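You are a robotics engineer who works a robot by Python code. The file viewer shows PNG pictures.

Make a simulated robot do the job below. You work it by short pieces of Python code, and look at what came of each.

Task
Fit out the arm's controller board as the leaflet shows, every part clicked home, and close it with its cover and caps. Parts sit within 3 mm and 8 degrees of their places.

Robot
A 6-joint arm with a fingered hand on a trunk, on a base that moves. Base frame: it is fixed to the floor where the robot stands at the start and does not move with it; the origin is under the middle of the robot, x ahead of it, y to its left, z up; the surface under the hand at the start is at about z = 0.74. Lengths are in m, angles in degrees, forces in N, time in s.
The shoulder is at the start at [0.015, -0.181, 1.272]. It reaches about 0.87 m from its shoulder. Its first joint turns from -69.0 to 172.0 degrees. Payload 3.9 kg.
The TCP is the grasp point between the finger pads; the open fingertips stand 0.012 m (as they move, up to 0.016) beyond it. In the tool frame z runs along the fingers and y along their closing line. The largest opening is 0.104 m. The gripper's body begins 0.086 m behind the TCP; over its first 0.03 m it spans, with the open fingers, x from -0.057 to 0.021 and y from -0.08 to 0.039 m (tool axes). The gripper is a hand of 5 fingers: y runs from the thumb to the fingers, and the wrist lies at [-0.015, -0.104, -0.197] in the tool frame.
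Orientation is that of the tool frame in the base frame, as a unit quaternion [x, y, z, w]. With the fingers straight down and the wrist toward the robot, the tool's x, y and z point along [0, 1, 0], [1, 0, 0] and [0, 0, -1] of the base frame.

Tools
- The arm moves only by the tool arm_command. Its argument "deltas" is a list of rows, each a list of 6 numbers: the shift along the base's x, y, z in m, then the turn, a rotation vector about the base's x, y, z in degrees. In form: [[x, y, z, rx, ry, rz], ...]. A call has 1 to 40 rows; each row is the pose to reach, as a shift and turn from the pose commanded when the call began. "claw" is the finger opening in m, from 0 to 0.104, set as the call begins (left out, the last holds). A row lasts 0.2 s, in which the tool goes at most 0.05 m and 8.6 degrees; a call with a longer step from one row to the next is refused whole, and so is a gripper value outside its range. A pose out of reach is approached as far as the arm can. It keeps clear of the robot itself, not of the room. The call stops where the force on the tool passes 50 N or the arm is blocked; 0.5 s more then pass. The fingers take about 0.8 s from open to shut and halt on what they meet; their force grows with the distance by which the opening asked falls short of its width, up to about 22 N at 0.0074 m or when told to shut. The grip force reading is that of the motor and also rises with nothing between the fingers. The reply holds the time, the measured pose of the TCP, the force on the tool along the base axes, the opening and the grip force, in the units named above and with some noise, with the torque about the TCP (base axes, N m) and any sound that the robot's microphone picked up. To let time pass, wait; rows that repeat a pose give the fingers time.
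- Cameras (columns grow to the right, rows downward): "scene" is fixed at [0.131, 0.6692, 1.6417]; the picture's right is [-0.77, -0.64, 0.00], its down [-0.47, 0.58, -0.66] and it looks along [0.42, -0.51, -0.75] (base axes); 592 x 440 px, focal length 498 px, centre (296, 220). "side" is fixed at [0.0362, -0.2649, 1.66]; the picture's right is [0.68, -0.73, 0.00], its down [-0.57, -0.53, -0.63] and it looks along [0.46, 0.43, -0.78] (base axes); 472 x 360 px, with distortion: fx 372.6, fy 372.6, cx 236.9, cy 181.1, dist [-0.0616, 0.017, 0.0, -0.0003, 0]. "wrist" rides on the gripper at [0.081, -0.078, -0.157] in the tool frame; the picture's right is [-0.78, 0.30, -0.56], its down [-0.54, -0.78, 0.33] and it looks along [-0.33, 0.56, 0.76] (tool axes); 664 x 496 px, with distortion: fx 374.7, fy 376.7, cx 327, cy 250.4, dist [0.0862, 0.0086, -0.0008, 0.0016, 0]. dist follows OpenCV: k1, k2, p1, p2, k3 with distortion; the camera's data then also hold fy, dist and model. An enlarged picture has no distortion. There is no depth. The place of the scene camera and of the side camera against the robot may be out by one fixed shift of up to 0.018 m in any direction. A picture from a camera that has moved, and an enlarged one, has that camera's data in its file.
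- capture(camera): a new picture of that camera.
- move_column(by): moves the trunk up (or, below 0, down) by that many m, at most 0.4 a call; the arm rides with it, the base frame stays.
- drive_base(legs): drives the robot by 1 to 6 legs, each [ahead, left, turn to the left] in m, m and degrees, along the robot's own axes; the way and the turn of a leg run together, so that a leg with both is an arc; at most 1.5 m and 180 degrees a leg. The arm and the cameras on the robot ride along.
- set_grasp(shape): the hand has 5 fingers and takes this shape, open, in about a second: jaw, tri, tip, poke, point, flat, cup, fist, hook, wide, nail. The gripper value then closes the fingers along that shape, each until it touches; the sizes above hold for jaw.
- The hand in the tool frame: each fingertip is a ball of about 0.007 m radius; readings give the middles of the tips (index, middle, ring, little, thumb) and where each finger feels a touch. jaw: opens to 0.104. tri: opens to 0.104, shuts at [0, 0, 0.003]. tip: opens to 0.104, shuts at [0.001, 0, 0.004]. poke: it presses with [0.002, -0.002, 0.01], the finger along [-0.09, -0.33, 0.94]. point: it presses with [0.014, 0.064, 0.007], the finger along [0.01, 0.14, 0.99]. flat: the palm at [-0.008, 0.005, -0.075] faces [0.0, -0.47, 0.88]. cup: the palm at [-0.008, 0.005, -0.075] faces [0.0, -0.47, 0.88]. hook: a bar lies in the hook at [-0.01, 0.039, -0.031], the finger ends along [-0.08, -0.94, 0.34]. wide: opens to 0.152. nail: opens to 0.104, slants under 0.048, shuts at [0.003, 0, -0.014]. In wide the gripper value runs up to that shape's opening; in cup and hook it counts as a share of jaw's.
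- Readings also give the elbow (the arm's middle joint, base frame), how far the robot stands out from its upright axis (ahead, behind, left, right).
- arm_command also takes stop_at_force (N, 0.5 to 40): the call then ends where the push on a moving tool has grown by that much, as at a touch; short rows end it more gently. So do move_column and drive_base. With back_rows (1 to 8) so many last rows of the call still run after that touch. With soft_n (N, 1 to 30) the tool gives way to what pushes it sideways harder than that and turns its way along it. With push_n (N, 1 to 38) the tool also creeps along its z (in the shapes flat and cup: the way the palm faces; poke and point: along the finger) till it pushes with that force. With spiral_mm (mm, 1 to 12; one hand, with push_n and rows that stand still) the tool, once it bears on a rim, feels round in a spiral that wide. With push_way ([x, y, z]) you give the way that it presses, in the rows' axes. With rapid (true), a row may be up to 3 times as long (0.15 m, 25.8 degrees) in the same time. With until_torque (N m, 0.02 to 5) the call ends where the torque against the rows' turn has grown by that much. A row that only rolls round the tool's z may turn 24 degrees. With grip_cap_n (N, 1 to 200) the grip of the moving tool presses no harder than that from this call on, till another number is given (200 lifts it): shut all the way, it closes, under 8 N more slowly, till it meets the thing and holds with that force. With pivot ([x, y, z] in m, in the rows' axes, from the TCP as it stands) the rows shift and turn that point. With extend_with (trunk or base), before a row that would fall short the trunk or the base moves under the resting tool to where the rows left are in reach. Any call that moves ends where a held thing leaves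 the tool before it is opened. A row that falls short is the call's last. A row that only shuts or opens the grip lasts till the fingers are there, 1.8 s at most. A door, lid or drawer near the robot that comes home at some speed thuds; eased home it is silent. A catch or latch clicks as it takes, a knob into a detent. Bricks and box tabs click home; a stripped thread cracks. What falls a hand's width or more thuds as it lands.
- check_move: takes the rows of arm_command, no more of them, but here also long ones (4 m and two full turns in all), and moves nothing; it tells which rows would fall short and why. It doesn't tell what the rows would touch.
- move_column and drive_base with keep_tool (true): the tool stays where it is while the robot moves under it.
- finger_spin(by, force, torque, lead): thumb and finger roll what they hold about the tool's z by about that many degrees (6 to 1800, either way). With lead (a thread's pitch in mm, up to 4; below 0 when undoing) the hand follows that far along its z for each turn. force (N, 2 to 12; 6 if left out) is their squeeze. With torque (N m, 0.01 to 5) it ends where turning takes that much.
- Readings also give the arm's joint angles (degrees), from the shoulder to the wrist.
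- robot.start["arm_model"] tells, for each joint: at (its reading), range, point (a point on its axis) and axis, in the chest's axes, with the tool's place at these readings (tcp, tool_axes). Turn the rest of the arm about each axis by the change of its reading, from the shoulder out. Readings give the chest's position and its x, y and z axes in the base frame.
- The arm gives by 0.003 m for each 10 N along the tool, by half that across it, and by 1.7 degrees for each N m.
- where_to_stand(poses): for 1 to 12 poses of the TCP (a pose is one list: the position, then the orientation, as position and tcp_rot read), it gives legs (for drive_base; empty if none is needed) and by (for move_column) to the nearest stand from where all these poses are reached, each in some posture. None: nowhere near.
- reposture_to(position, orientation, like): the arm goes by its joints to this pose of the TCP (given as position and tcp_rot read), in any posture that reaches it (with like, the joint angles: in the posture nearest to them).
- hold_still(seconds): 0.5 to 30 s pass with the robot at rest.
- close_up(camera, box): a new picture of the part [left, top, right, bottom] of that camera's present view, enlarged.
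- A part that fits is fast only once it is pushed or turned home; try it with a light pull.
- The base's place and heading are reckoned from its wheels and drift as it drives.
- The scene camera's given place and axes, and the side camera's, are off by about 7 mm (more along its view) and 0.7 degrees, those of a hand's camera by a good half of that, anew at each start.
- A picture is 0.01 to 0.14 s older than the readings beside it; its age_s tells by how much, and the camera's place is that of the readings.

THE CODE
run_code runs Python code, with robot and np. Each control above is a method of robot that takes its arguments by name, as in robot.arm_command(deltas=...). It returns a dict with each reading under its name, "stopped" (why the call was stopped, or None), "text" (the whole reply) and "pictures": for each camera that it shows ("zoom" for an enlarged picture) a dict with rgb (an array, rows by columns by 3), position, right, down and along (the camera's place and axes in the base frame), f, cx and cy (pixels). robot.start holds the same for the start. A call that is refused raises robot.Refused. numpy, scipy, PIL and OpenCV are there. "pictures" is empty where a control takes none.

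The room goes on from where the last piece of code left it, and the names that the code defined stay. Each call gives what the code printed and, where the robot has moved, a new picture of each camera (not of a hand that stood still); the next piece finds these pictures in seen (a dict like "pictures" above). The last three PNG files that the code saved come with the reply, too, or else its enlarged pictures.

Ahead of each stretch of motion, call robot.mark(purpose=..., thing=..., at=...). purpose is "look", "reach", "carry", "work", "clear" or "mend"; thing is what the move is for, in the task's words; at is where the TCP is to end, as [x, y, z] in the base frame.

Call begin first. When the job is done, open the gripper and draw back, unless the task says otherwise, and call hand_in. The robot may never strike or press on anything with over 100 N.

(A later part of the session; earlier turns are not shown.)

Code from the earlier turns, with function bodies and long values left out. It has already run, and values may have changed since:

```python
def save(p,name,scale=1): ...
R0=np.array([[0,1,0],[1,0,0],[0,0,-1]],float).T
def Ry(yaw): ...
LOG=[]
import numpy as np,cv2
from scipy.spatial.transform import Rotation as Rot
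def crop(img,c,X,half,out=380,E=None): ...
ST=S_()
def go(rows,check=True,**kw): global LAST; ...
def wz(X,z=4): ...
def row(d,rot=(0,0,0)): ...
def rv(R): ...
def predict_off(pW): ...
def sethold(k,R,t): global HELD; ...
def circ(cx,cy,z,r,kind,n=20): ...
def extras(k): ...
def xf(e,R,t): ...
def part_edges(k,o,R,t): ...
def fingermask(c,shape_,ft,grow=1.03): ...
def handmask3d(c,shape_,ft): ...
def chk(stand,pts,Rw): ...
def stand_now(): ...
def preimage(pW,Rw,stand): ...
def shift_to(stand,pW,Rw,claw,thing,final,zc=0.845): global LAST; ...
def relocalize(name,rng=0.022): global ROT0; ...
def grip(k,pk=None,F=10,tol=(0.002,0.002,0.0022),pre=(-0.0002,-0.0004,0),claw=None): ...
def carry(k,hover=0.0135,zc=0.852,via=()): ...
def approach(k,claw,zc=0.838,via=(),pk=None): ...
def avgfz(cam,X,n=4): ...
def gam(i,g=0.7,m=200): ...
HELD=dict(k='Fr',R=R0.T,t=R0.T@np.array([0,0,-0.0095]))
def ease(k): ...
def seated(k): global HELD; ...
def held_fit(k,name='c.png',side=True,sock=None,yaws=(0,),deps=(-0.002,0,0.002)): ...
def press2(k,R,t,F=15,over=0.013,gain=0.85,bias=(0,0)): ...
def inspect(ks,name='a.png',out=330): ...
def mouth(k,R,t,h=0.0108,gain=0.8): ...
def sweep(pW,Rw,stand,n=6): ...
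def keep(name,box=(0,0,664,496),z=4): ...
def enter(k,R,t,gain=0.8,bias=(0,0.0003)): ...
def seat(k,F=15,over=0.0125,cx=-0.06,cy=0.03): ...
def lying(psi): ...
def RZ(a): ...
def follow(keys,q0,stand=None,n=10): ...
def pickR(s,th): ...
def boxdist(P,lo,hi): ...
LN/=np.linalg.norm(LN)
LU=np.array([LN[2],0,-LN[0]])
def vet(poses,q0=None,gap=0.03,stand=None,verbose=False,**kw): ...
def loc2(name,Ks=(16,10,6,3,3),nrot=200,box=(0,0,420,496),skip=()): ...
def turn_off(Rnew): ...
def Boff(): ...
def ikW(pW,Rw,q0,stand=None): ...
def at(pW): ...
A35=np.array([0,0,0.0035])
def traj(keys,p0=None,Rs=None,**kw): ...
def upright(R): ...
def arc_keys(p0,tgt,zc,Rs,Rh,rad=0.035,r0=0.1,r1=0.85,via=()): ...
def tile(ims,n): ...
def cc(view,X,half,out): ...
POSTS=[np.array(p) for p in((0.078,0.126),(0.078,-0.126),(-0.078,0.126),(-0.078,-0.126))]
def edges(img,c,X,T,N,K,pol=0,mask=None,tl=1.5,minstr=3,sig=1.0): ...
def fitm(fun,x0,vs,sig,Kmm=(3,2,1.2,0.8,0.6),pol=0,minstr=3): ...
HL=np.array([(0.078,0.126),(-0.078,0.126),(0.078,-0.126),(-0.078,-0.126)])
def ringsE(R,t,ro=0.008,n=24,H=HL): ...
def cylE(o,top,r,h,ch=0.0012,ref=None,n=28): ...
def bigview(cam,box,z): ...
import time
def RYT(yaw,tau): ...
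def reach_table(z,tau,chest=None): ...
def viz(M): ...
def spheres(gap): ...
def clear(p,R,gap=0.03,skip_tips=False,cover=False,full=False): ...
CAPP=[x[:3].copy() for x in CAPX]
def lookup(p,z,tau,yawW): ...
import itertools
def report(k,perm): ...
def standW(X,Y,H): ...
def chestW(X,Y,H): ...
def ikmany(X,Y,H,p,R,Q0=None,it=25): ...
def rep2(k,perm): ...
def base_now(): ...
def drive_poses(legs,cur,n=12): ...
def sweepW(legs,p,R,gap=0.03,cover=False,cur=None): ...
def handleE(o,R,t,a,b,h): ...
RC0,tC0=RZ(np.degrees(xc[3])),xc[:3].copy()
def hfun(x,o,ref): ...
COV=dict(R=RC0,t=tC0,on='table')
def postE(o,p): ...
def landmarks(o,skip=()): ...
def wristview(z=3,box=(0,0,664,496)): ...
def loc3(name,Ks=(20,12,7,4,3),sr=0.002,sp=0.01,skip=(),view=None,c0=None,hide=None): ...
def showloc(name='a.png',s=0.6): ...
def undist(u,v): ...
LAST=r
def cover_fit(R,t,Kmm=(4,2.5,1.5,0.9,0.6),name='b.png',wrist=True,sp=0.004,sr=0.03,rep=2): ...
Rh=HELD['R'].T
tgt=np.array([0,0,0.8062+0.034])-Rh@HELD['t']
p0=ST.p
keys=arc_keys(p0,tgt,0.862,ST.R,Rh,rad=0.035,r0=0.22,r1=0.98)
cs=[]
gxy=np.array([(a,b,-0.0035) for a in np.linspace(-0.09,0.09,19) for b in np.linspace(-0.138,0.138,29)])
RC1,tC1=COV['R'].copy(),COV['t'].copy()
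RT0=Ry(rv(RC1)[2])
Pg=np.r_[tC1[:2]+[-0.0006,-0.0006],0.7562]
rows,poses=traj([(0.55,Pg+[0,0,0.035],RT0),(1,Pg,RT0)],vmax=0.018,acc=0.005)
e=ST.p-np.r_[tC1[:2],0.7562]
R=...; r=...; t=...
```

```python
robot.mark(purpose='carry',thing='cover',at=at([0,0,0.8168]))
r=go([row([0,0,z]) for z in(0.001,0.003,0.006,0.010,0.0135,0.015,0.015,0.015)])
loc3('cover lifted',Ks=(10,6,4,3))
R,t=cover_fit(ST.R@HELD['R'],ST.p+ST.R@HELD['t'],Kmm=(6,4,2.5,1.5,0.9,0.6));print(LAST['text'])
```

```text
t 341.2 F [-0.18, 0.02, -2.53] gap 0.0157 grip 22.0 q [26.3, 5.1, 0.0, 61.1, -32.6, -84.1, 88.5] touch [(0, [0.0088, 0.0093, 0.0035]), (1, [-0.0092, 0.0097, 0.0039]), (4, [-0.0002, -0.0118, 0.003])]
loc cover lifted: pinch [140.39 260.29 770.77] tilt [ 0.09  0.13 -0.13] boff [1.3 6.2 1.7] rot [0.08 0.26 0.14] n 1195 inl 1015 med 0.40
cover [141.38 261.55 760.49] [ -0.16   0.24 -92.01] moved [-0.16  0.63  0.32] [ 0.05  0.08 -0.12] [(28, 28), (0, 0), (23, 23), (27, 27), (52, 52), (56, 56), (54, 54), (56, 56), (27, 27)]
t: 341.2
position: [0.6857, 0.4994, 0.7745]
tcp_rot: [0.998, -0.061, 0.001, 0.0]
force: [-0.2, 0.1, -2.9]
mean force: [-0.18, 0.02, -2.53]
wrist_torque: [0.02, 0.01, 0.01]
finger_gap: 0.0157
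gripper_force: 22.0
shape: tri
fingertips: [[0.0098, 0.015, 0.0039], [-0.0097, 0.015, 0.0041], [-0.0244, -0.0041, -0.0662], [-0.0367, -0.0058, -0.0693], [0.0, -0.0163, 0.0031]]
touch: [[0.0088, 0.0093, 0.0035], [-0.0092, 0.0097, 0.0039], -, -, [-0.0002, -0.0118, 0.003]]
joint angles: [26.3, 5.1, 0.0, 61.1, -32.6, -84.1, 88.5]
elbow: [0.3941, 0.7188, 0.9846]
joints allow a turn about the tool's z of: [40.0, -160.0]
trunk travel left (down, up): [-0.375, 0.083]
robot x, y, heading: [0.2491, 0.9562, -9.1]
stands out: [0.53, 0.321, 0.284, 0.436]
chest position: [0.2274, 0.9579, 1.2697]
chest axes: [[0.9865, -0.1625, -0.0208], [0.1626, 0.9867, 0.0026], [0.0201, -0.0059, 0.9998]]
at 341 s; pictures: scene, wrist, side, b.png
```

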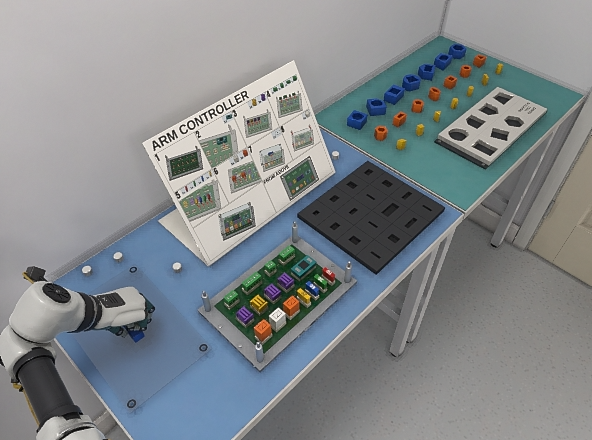

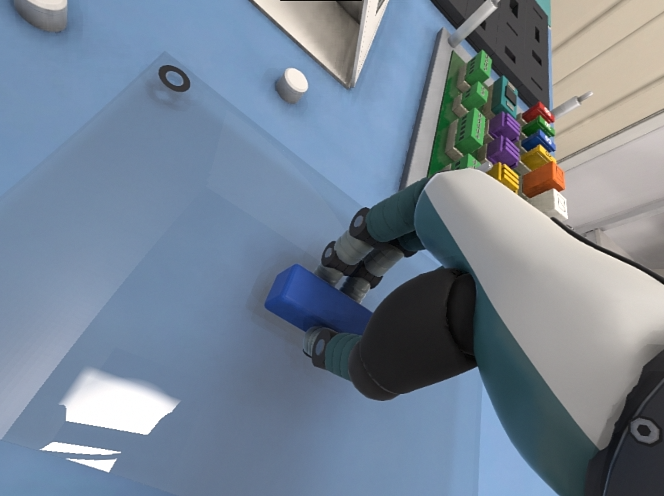

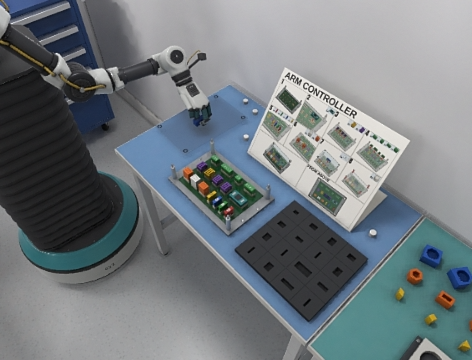

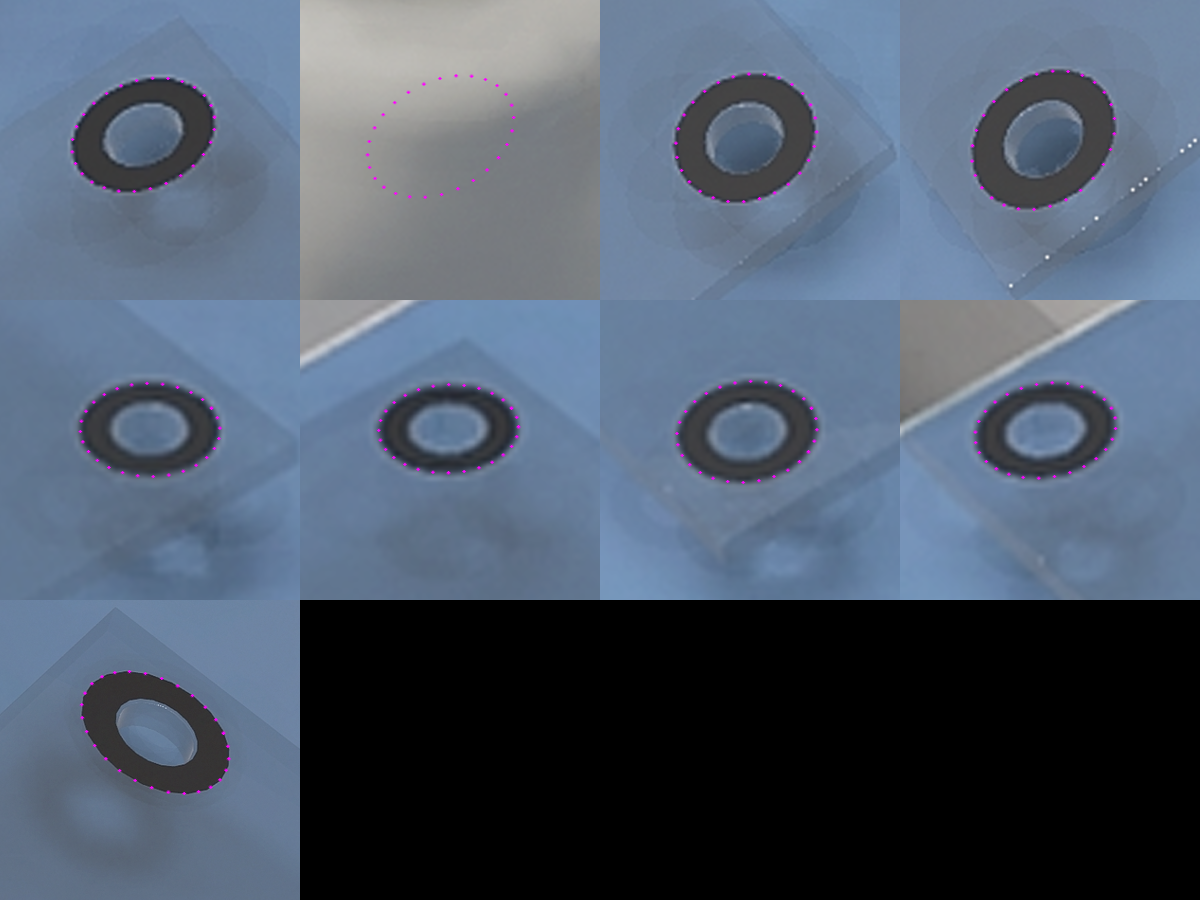

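```python
sethold('cover',R,t)
Rh=HELD['R'].T;tgt=np.array([0,0,0.8062+0.0235])-Rh@HELD['t'];p0=ST.p
keys=arc_keys(p0,tgt,0.850,ST.R,Rh,rad=0.022,r0=0.18,r1=0.97)
rows,poses=traj(keys,vmax=0.02,acc=0.004,wmax=4.5)
vet(poses,gap=0.02,skip_tips=True)
cs=[]
for p,R_ in poses:
    P=(p+R_@HELD['t'])+gxy@(R_@HELD['R']).T;Q=P-[0.167,0,0.742]
    cs.append((round(1000*min(boxdist(P,(a-0.006,b-0.006,0.74),(a+0.006,b+0.006,0.8162)).min() for a,b in POSTS)),round(1000*boxdist(np.c_[Q@LN,Q[:,1],Q@LU],(-0.006,-0.365,0),(0,0.055,0.306)).min())))
print(cs)
if min(c[0] for c in cs)>8 and min(c[1] for c in cs)>40:
    r=go(rows+rows[-1:]*3)
    if not r['stopped']:
        predict_off(tgt);turn_off(Rh);RT0=R0
        loc3('cover over',Ks=(24,14,9,6,4,3));showloc()
        R,t=cover_fit(ST.R@HELD['R'],ST.p+ST.R@HELD['t'],Kmm=(4,2.5,1.5,0.9,0.6))
```

```text
30 rows; margin 16 max dq 13 end q [  1.  65.   0.  65.  89. -48. -38.] least clearance (39, 'parts', 0)
[(42, 115), (42, 115), (42, 115), (42, 114), (42, 114), (40, 112), (28, 103), (20, 94), (20, 87), (20, 81), (20, 76), (20, 72), (20, 69), (20, 67), (20, 66), (20, 65), (20, 64), (20, 65), (20, 66), (20, 68), (20, 70), (20, 74), (20, 78), (20, 84), (20, 91), (20, 99), (20, 106), (17, 110), (12, 109), (10, 108)]
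t 348.6 F [0.02, 0.02, -2.67] gap 0.0145 grip 22.1 q [0.6, 65.4, 0.0, 65.4, 89.4, -48.0, -36.8] touch [(0, [0.0087, 0.0103, 0.0043]), (1, [-0.0063, 0.0098, 0.0038]), (4, [0.0021, -0.0125, 0.0026])]
loc cover over: pinch [  2.22  -1.62 840.39] tilt [ 0.7   0.17 -0.04] boff [2.  5.4 0.8] rot [-0.07  0.16  0.16] n 1068 inl 811 med 0.70
cover [  1.51   1.12 828.95] [ 1.06  1.36 -0.81] moved [ 0.59  1.65 -1.18] [ 0.47  1.23 -0.76] [(23, 22), (28, 28), (0, 0), (28, 27), (10, 10), (28, 28), (27, 27), (25, 25), (27, 27)]
at 349 s; pictures: scene, wrist, side, a.png, b.png
```

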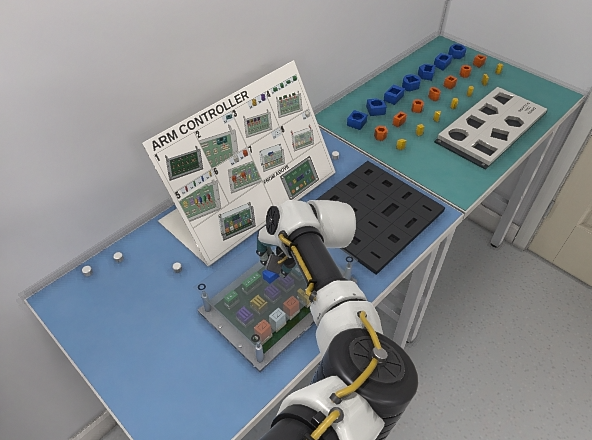

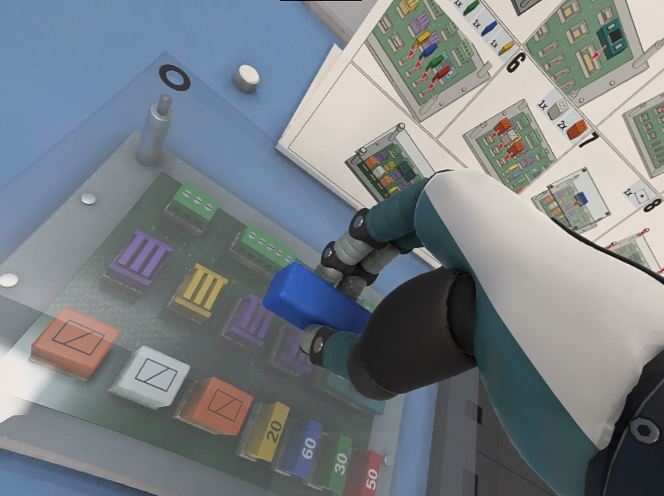

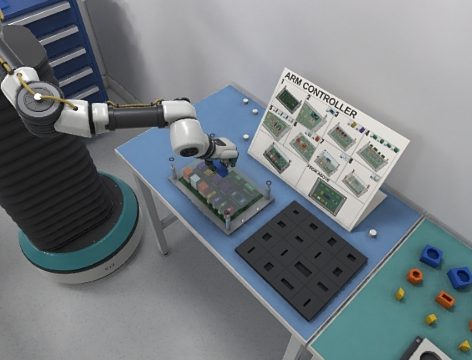

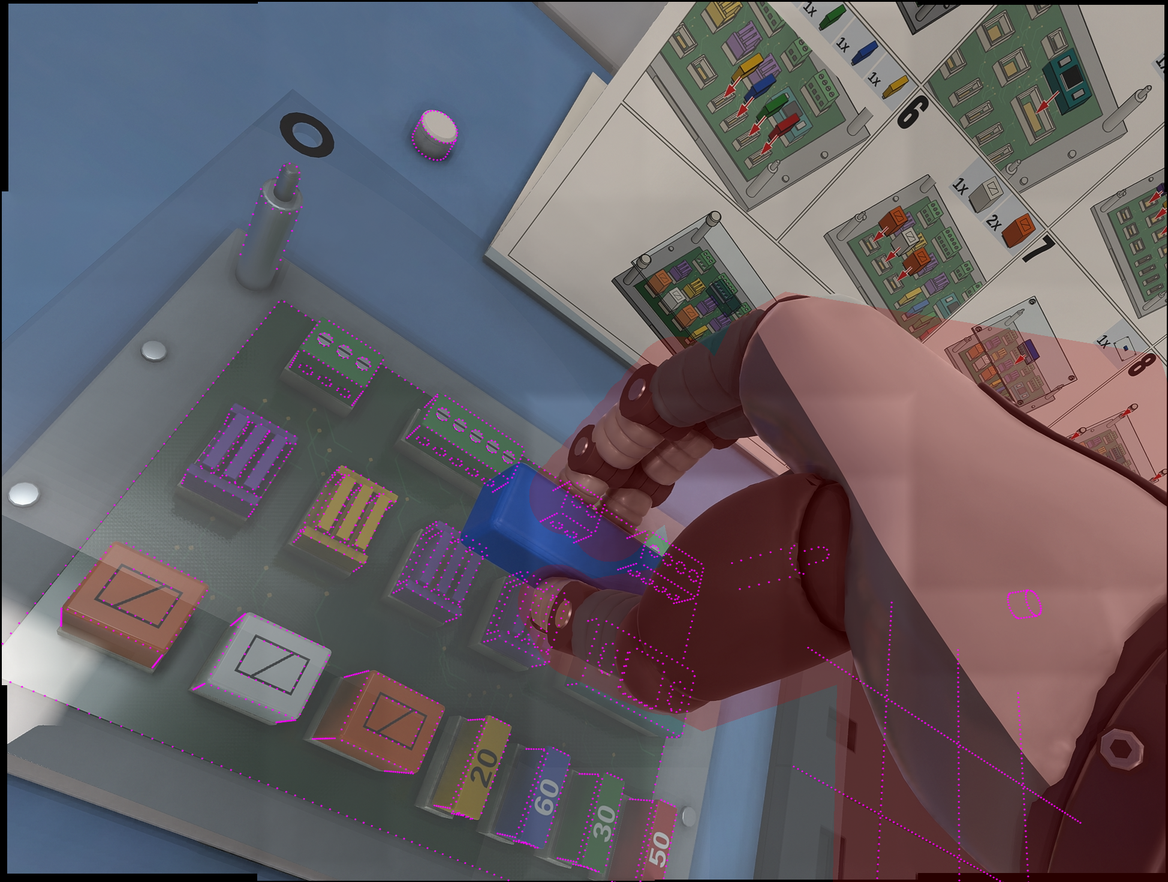

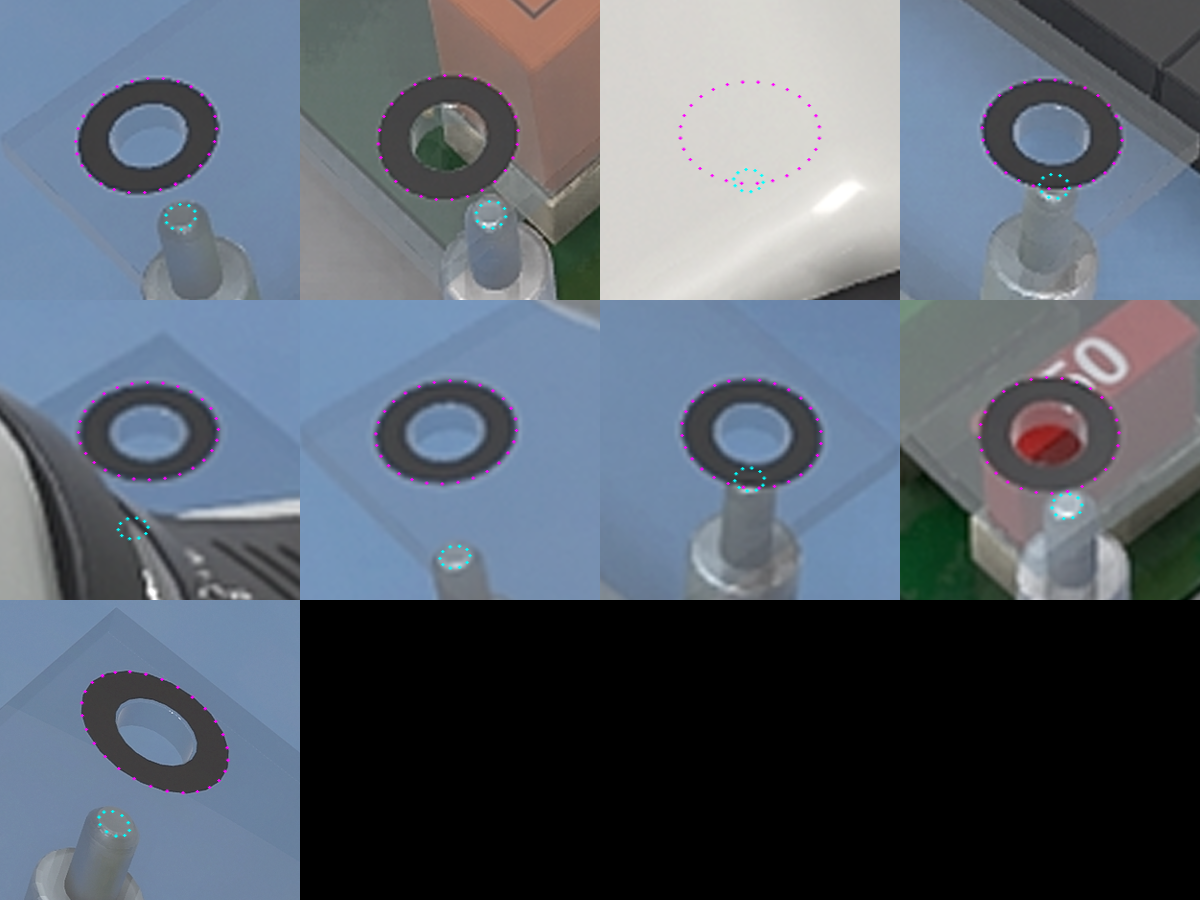

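```python
def cover_delta(R,t,ztop,g=1.0):
    dR=Rot.from_rotvec(-np.radians(rv(R))*g).as_matrix();tcp=ST.p-ST.R@A35
    t1=np.r_[t[:2]*(1-g),ztop];return (t1+dR@(tcp-t))-tcp,np.degrees(Rot.from_matrix(dR).as_rotvec())
def holes(R,t): return ((ringsE(R,t,1e-6,1)[:,:3]-np.c_[HL,np.full(4,0.8162+0.0035)])*1000).round(1)
sethold('cover',R,t);print(holes(R,t))
d,rot=cover_delta(R,t,0.8230);print(d,rot)
r=go([row([d[0]*0.7,d[1]*0.7,d[2]*0.2],rot*0.7),row([d[0],d[1],d[2]*0.65],rot)]+[row(d,rot)]*4,stop_at_force=3)
loc3('cover low',Ks=(10,6,4,3))
R,t=cover_fit(ST.R@HELD['R'],ST.p+ST.R@HELD['t'],Kmm=(2.5,1.5,0.9,0.6),rep=3);print(holes(R,t))
```

```text
[[ 3.3  0.   9.7]
 [ 3.3  2.2 13.4]
 [-0.3  0.1  5.1]
 [-0.3  2.2  8.8]]
[-0.0018 -0.0008 -0.0059] [-1.06 -1.36  0.81]
t 350.0 F [-0.2, 0.06, -2.45] gap 0.0145 grip 21.8 q [-1.1, 65.5, 0.0, 65.8, 91.4, -45.4, -39.4] touch [(0, [0.0095, 0.0104, 0.004]), (1, [-0.0071, 0.0101, 0.0037]), (4, [0.0012, -0.0119, 0.0028])]
loc cover low: pinch [  0.3   -1.33 834.11] tilt [-0.42 -1.04  0.92] boff [2.6 6.8 1.7] rot [0.01 0.11 0.18] n 1035 inl 759 med 0.67
cover [ -0.37   0.84 822.66] [ 0.09 -0.24 -0.66] moved [-0.15 -0.34  0.06] [ 0.16 -0.37 -0.8 ] [(26, 25), (28, 28), (0, 0), (27, 27), (12, 12), (28, 28), (26, 26), (28, 28), (26, 26)]
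[[ 1.1 -0.1  3.5]
 [ 1.1  1.7  2.9]
 [-1.8 -0.   3.1]
 [-1.8  1.7  2.4]]
at 350 s; pictures: scene, wrist, side, b.png
```

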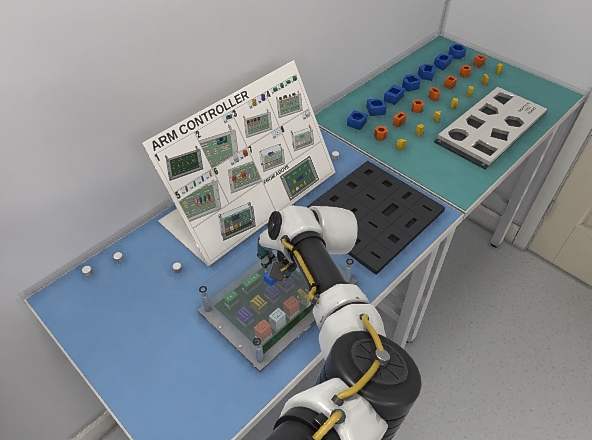

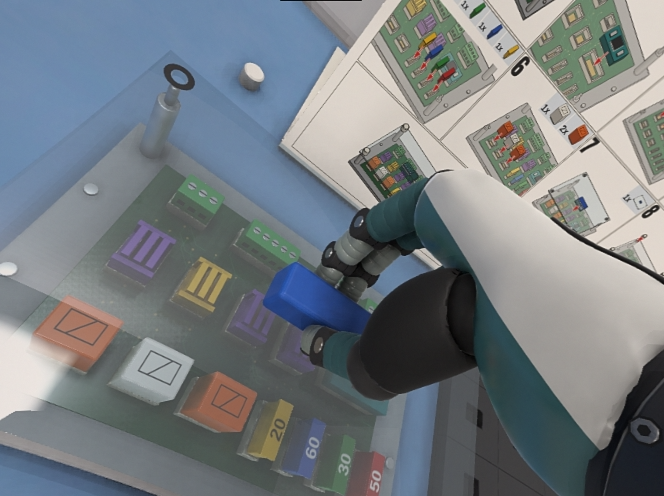

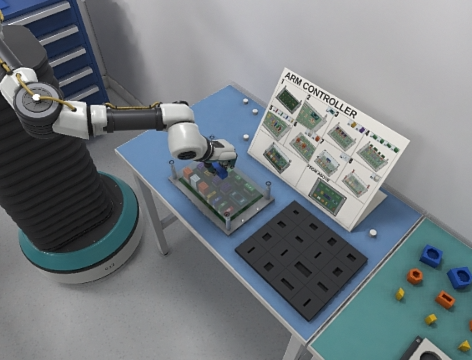

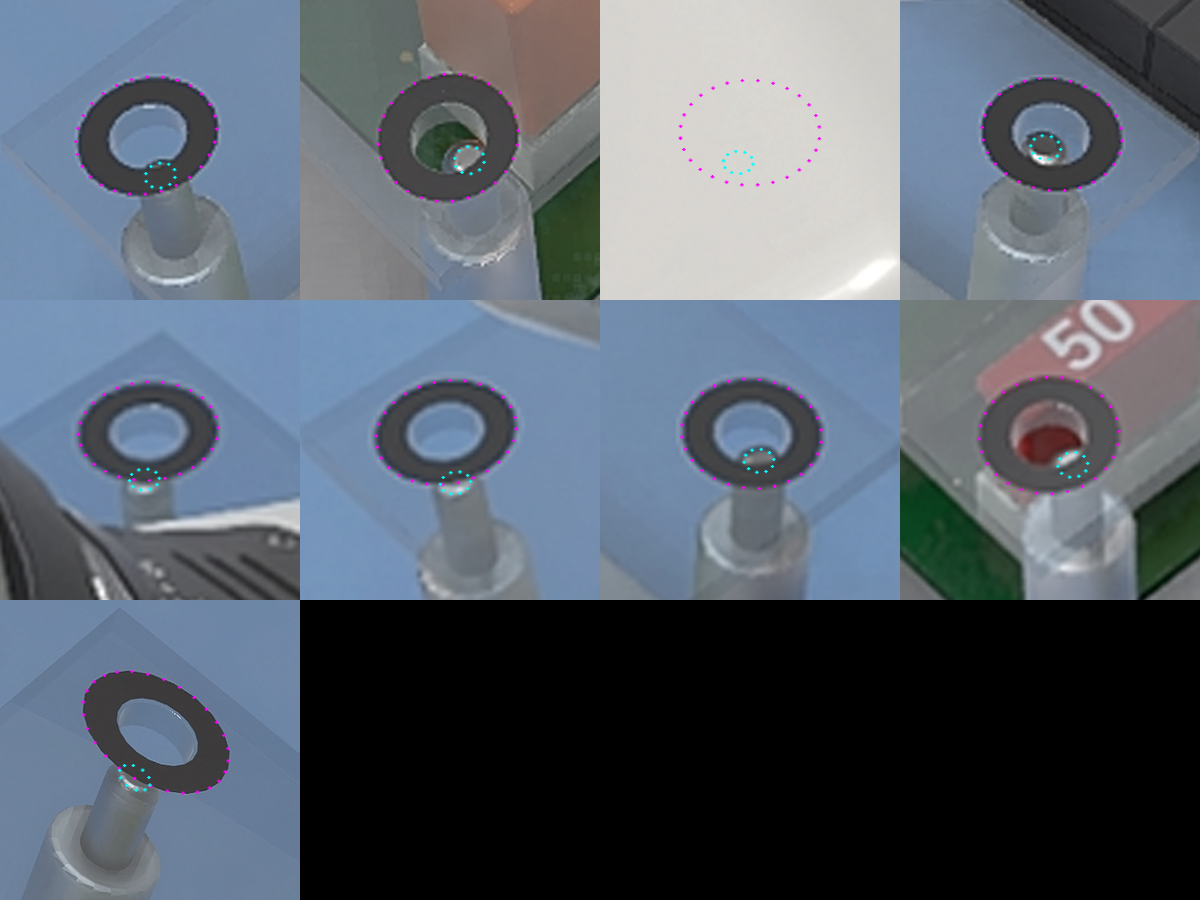

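```python
R,t=cover_fit(R,t,Kmm=(1.5,0.9,0.6),rep=3);print(holes(R,t))
sethold('cover',R,t)
d,rot=cover_delta(R,t,0.8218);rot[:2]*=0.5;print(d,rot)
r=go([row(d*[0.6,0.6,0.3],rot*0.6)]+[row(d,rot)]*4,stop_at_force=3)
loc3('cover low',Ks=(10,6,4,3))
R,t=cover_fit(ST.R@HELD['R'],ST.p+ST.R@HELD['t'],Kmm=(2.5,1.5,0.9,0.6),rep=3);print(holes(R,t))
```

```text
cover [ -0.38   0.84 822.67] [ 0.1  -0.23 -0.66] moved [-0.01 -0.    0.01] [ 0.01  0.   -0.  ] [(27, 27), (28, 28), (0, 0), (27, 27), (10, 10), (24, 24), (27, 27), (28, 28), (27, 27)]
[[ 1.1 -0.1  3.5]
 [ 1.1  1.7  2.9]
 [-1.8 -0.1  3.1]
 [-1.8  1.7  2.4]]
[ 0.0005 -0.0008 -0.0009] [-0.05   0.115  0.66 ]
t 351.3 F [-0.34, -0.13, -2.38] gap 0.0146 grip 22.2 q [-0.5, 65.2, 0.0, 65.1, 91.6, -45.6, -40.8] touch [(0, [0.0087, 0.01, 0.0036]), (1, [-0.0079, 0.01, 0.0043]), (4, [0.0012, -0.012, 0.0025])]
loc cover low: pinch [  1.41  -2.13 832.88] tilt [-0.75 -1.43  1.47] boff [2.3 6.2 1.1] rot [-0.04  0.13  0.08] n 1066 inl 809 med 0.61
cover [  0.73   0.01 821.48] [-0.16 -0.48 -0.12] moved [-0.06  0.05  0.06] [ 0.08  0.15 -0.01] [(24, 24), (24, 24), (0, 0), (27, 27), (8, 8), (28, 28), (25, 25), (26, 26), (28, 28)]
[[ 1.  -0.2  2.1]
 [ 1.   0.2  0.8]
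 [ 0.5 -0.2  2.8]
 [ 0.5  0.2  1.5]]
at 351 s; pictures: scene, wrist, side, b.png
```

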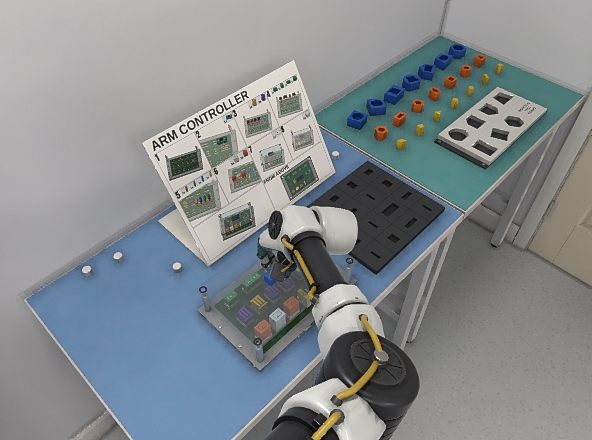

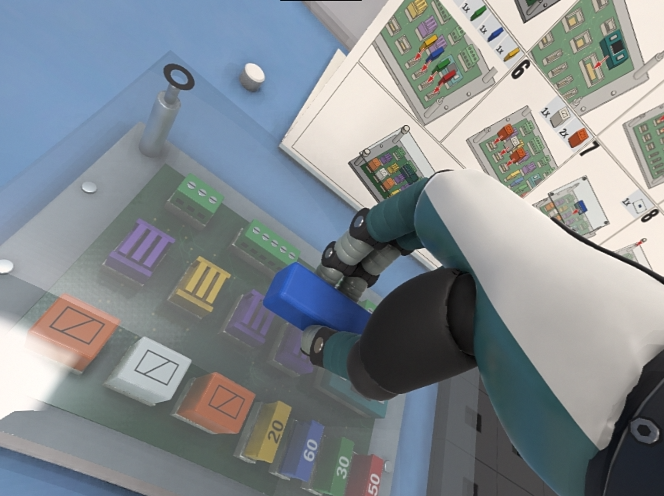

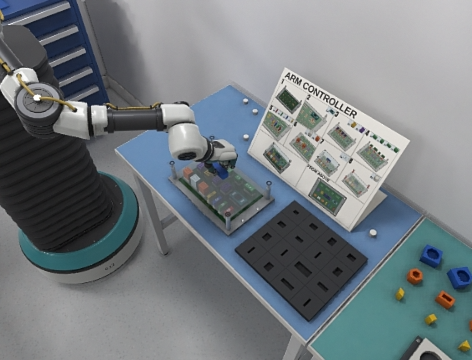

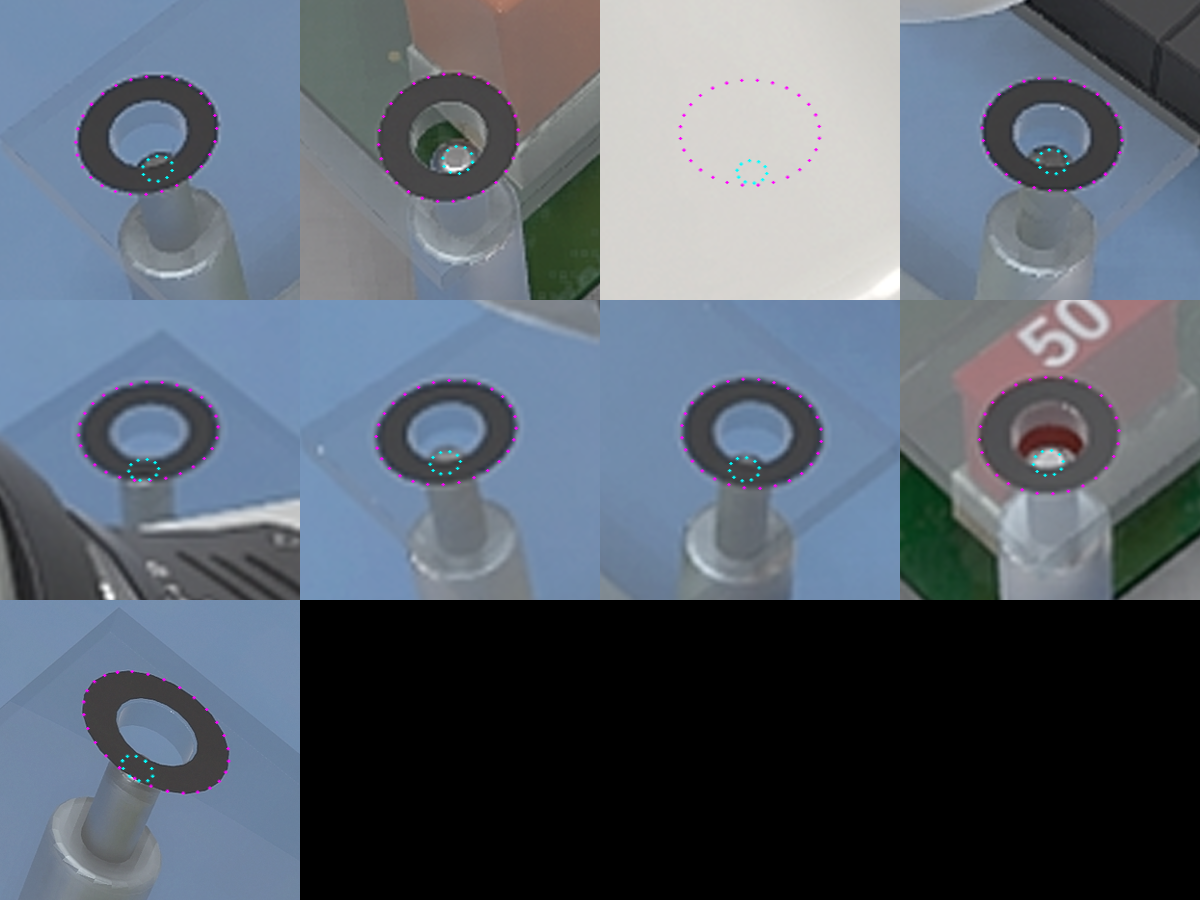

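```python
sethold('cover',R,t)
robot.mark(purpose='work',thing='cover',at=at(ST.p-[0,0,0.0153]))
zs=[0.0006,0.0018,0.0032,0.005,0.0075,0.0105,0.0135,0.0155,0.017,0.0185,0.0195,0.0195]
r=go([row([-0.0005,0,-z],[0.05,0.15,0.05]) for z in zs],stop_at_force=6)
loc3('cover down',Ks=(10,6,4,3))
R,t=cover_fit(np.eye(3),np.array([0,0,(ST.p+ST.R@HELD['t'])[2]]),Kmm=(4,2.5,1.5,0.9,0.6),rep=3);print(holes(R,t)+[0,0,13.5])
```

```text
t 354.3 F [-0.9, 0.7, -0.5] gap 0.0146 grip 22.0 q [3.6, 61.9, 0.0, 61.0, 89.1, -48.0, -43.5] STOP stopped in row 12: the force on the tool changed by as much as was ask touch [(0, [0.0089, 0.0103, 0.0037]), (1, [-0.0086, 0.0093, 0.0044]), (4, [0.0009, -0.0117, 0.0035])]
loc cover down: pinch [  1.49  -2.48 818.58] tilt [-0.17 -0.98  1.33] boff [2.1 6.8 1. ] rot [-0.02  0.14  0.09] n 995 inl 712 med 0.63
cover [  0.67  -0.45 807.29] [0.03 0.04 0.31] moved [ 0.67 -0.45  0.08] [0.03 0.04 0.31] [(20, 17), (27, 27), (0, 0), (27, 27), (16, 14), (30, 28), (28, 28), (21, 21), (26, 25)]
[[ 0.   0.   1.1]
 [ 0.  -0.9  1.2]
 [ 1.3  0.   1. ]
 [ 1.3 -0.9  1.1]]
at 354 s; pictures: scene, wrist, side, b.png
```

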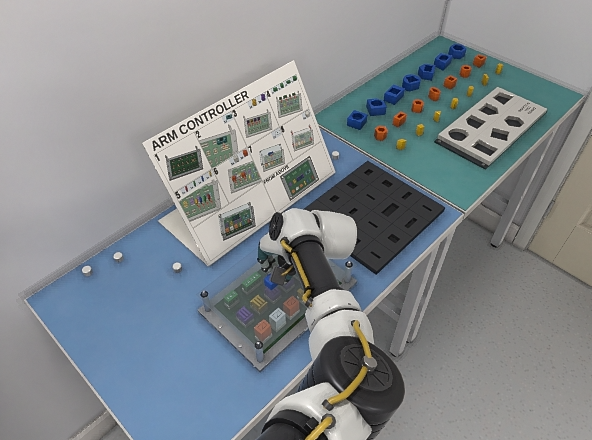

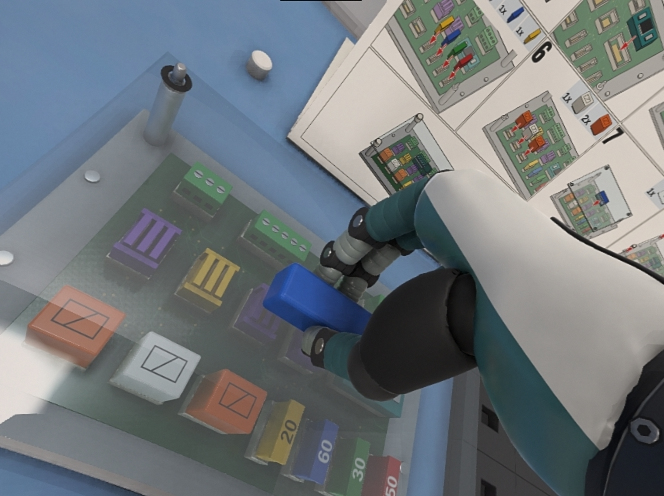

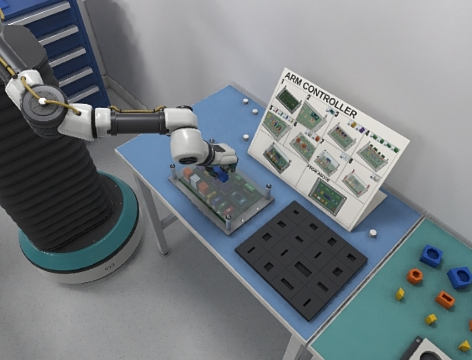

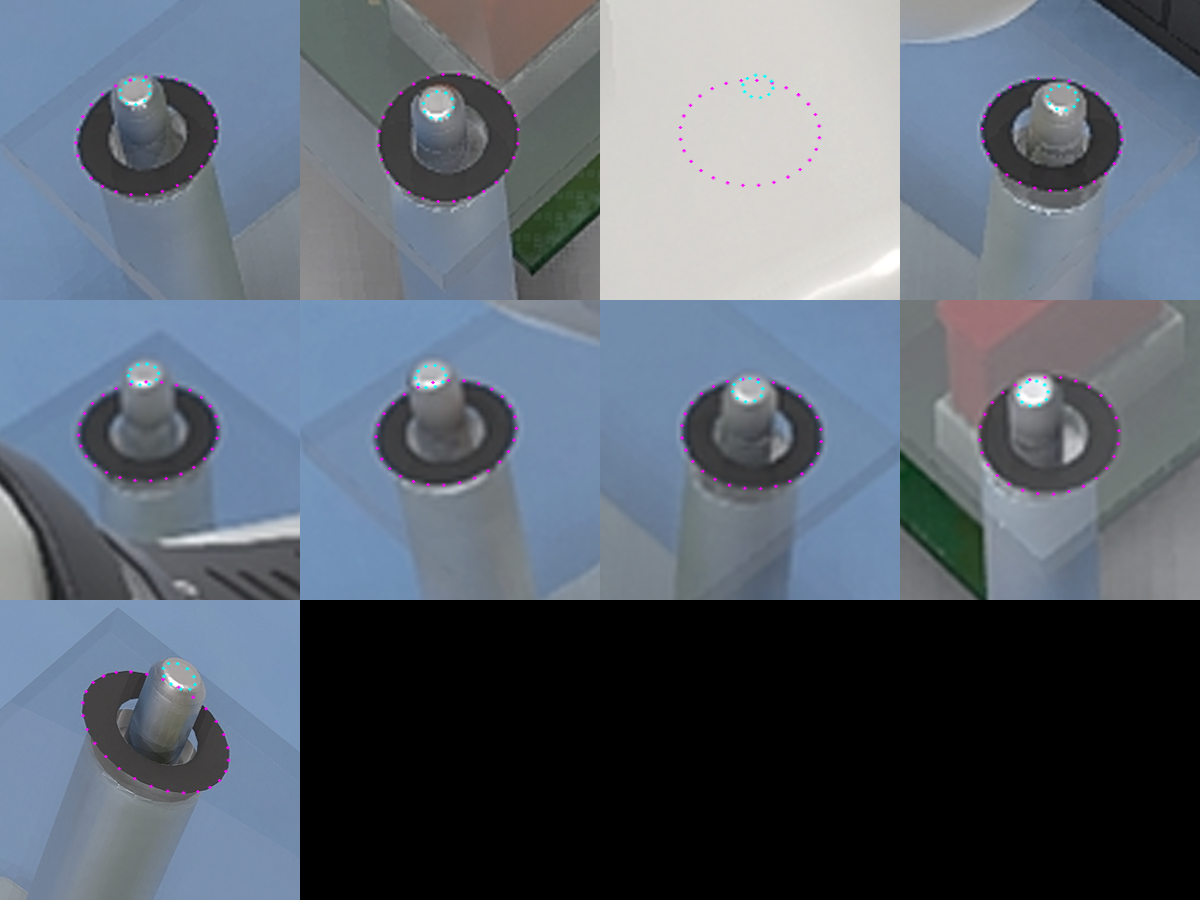

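```python
COV.update(R=R,t=t,on='posts');ZC=0.8072
FX,FY,FH=[a.ravel() for a in np.meshgrid(np.arange(-0.16,0.061,0.02),np.arange(0.70,0.781,0.02),np.arange(-40,6,5.),indexing='ij')]
TJ={0:(10,15,20),1:(-10,0,10),2:(-12,-17,-22)}
CAPF={};POSF={};t0=time.time()
for j in range(3):
    for tau in TJ[j]:
        ys_=[y for y in range(-135,76,15) if min(clear(np.r_[CAPP[j][:2],z],RYT(y,tau),0.028,True)[0][0] for z in(0.752,0.79,0.84))>=14]
        CAPF[j,tau]=(ys_,np.array([ikmany(FX,FY,FH,np.r_[CAPP[j][:2],0.751],RYT(y,tau),it=18)[1] for y in ys_]) if ys_ else np.full((1,len(FX)),-50.));print(j,tau,ys_)
        for i in range(4):
            if (i,tau) in POSF:continue
            ys_=list(range(-135,16,15));POSF[i,tau]=(ys_,np.array([np.minimum(*[ikmany(FX,FY,FH,np.r_[POSTS[i],z],RYT(y,tau),it=18)[1] for z in(0.808,0.85)]) for y in ys_]))
print(time.time()-t0)
def rep3(k,perm):
    print((FX[k].round(2),FY[k].round(2),FH[k]))
    for j,i in enumerate(perm):
        o=[]
        for t_ in TJ[j]:
            a,b=CAPF[j,t_][1][:,k],POSF[i,t_][1][:,k]
            if min(a.max(),b.max())>3:o.append((t_,round(a.max()),CAPF[j,t_][0][a.argmax()],round(b.max()),POSF[i,t_][0][b.argmax()]))
        print('    cap',j,'post',i,o)
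res_=[]
for perm in itertools.permutations(range(4),3):
    m=np.min([np.max([np.minimum(CAPF[j,t_][1].max(0),POSF[i,t_][1].max(0))-abs(t_)*0.05 for t_ in TJ[j]],0) for j,i in enumerate(perm)],0)
    k=m.argmax();res_.append((m[k],k,perm))
for m,k,perm in sorted(res_,key=lambda a:-a[0])[:7]: print(round(m,1),end=' ');rep3(k,perm)
```

```text
0 10 [-60]
0 15 [-75, -60, -45]
0 20 [-75, -60, -45]
1 -10 [-45, -30, -15, 0, 15, 30, 45]
1 0 [-60, -45, -30, -15, 0]
1 10 [-75, -60, -45, -30, -15, 0]
2 -12 [45]
2 -17 [15, 30, 45, 60]
2 -22 [-30, -15, 0, 15, 30, 45, 60]
122.55398535728455
15.3 (np.float64(-0.1), np.float64(0.7), np.float64(-20.0))
    cap 0 post 3 [(10, 14, -60, 15, -90), (15, 21, -45, 16, -105), (20, 22, -45, 16, -105)]
    cap 1 post 0 [(-10, 18, 0, 29, -60), (0, 17, -30, 28, -75), (10, 18, -45, 27, 15)]
    cap 2 post 2 [(-12, 11, 45, 8, -120), (-17, 24, 15, 13, -105), (-22, 26, 0, 18, -90)]
14.5 (np.float64(-0.14), np.float64(0.7), np.float64(-15.0))
    cap 0 post 0 [(10, 17, -60, 29, -90), (15, 19, -45, 28, -90), (20, 20, -45, 29, -105)]
    cap 1 post 3 [(-10, 15, 0, 15, -60), (0, 14, -30, 14, -90), (10, 15, -45, 15, -105)]
    cap 2 post 2 [(-22, 24, 0, 16, -90)]
14.3 (np.float64(-0.08), np.float64(0.7), np.float64(-25.0))
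    cap 0 post 3 [(10, 8, -60, 14, -105), (15, 15, -45, 15, -105), (20, 18, -45, 15, -120)]
    cap 1 post 2 [(-10, 18, 0, 20, -105), (0, 17, -30, 7, -135)]
    cap 2 post 0 [(-12, 10, 45, 30, -60), (-17, 23, 15, 28, -45), (-22, 26, 0, 30, -45)]
14.3 (np.float64(-0.08), np.float64(0.7), np.float64(-25.0))
    cap 0 post 0 [(10, 8, -60, 31, 0), (15, 15, -45, 29, -60), (20, 18, -45, 29, -15)]
    cap 1 post 2 [(-10, 18, 0, 20, -105), (0, 17, -30, 7, -135)]
    cap 2 post 3 [(-12, 10, 45, 13, -60), (-17, 23, 15, 14, -45), (-22, 26, 0, 15, -45)]
13.6 (np.float64(-0.0), np.float64(0.7), np.float64(-20.0))
    cap 0 post 1 [(10, 14, -60, 13, -90), (15, 24, -45, 14, -105), (20, 27, -45, 15, -105)]
    cap 1 post 3 [(-10, 29, -15, 15, -90), (0, 29, -30, 5, -60)]
    cap 2 post 0 [(-12, 21, 45, 19, -90), (-17, 28, 15, 22, -75), (-22, 31, -30, 21, -60)]
13.6 (np.float64(-0.1), np.float64(0.7), np.float64(-25.0))
    cap 0 post 2 [(10, 9, -60, 11, -135), (15, 15, -45, 15, -135), (20, 18, -45, 20, 15)]
    cap 1 post 0 [(-10, 15, 0, 31, 15), (0, 14, -30, 34, 0), (10, 15, -45, 31, -45)]
    cap 2 post 3 [(-12, 5, 45, 12, -60), (-17, 21, 15, 14, -45), (-22, 24, 0, 15, -45)]
13.5 (np.float64(-0.0), np.float64(0.7), np.float64(-20.0))
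    cap 0 post 0 [(10, 14, -60, 20, -120), (15, 24, -45, 16, -120), (20, 27, -45, 16, 15)]
    cap 1 post 3 [(-10, 29, -15, 15, -90), (0, 29, -30, 5, -60)]
    cap 2 post 1 [(-12, 21, 45, 12, -45), (-17, 28, 15, 13, -45), (-22, 31, -30, 15, -30)]
at 354 s; pictures: none, as the robot has not moved
```

```python
S5=np.array([-0.115,0.705,-18.])
def one(S,p,R):
    Q,m=ikmany(np.array([S[0]]),np.array([S[1]]),np.array([S[2]]),p,R,it=40);return Q[0],float(m[0])
YY=list(range(-120,61,15));print(YY)
for j,tau in((0,15),(1,0),(2,-18)):
    print('cap',j,tau,[(round(one(S5,np.r_[CAPP[j][:2],0.751],RYT(y,tau))[1]),min(clear(np.r_[CAPP[j][:2],z],RYT(y,tau),0.028,True)[0][0] for z in(0.752,0.79,0.84))) for y in YY])
    for i in range(4):
        o=[one(S5,np.r_[POSTS[i],0.82],RYT(y,tau)) for y in YY];print('    post',i,[round(m) for q,m in o],'q5',[round(q[4]) for q,m in o])
```

```text
[-120, -105, -90, -75, -60, -45, -30, -15, 0, 15, 30, 45, 60]
cap 0 15 [(3, -51), (10, -33), (13, -10), (15, 15), (19, 25), (21, 16), (20, 9), (17, 3), (12, 0), (-3, -8), (-50, -17), (-50, -23), (-50, -29)]
    post 0 [20, 30, 32, 33, 25, 11, 5, 15, 29, 24, 19, 12, 2] q5 [-11, -5, 2, 8, 14, 24, 56, 95, 103, 100, 92, 82, 68]
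    post 1 [-1, 4, 5, 1, -50, -50, -50, -50, -50, -50, -50, -50, -50] q5 [-6, 7, 23, 43, 60, 69, 73, 71, 59, 56, 48, 37, 25]
    post 2 [-50, -50, -50, -50, -50, -50, -50, -50, -50, -50, 18, 21, 18] q5 [9, 2, -26, -61, -62, -8, 7, -17, 157, 164, 142, 121, 107]
    post 3 [16, -50, -50, -50, -50, -50, -50, -50, -50, -50, -50, -50, -50] q5 [23, 11, 28, 85, 67, 94, 85, 70, 115, 97, 79, 51, 38]
cap 1 0 [(-50, -78), (-10, -65), (3, -44), (9, -17), (12, 15), (15, 24), (16, 19), (15, 16), (13, 16), (7, 13), (-50, 8), (-50, -8), (-50, -24)]
    post 0 [8, 16, 26, 34, 33, 33, 23, 14, 14, 29, 29, 25, 20] q5 [-11, -8, -3, 4, 11, 19, 28, 47, 78, 96, 99, 95, 89]
    post 1 [-50, -50, -50, -2, -50, -50, -50, -50, -50, -50, -50, -50, -50] q5 [-16, -1, -2, 17, 34, 49, 59, 66, 67, 61, 54, 50, 43]
    post 2 [-50, -50, -50, -50, -50, -50, -50, -50, -50, -50, -50, -50, 16] q5 [26, 20, 13, 57, 23, -36, -11, 8, -28, 164, 156, 164, 144]
    post 3 [8, 12, 14, 14, -50, -50, -50, -50, -50, -50, -50, -50, -50] q5 [13, 23, 33, 46, 82, 92, 79, 80, 73, 89, 103, 90, 72]
cap 2 -18 [(-50, -7), (-50, -1), (4, 4), (11, 7), (16, 7), (19, 10), (22, 10), (24, 10), (24, 11), (23, 15), (20, 19), (14, 24), (1, 17)]
    post 0 [0, 7, 14, 22, 31, 34, 32, 30, 16, 5, 7, 28, 29] q5 [-16, -18, -17, -13, -7, 0, 8, 16, 27, 49, 98, 111, 108]
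    post 1 [-50, -50, -50, -50, -2, 4, 4, -50, -50, -50, -50, -50, -50] q5 [-20, -21, -19, -33, 3, 21, 41, 60, 72, 78, 81, 75, 67]
    post 2 [1, 11, 23, -50, -50, -50, -50, -50, -50, -50, -50, -50, -50] q5 [17, 13, 12, 7, 2, -19, -71, -71, -23, 11, -21, -23, 164]
    post 3 [-50, -5, 8, 13, 16, 16, 13, -50, -50, -50, -50, -50, -50] q5 [0, -7, 9, 19, 30, 46, 74, 69, 106, 97, 90, 70, 58]
at 354 s; pictures: none, as the robot has not moved
```

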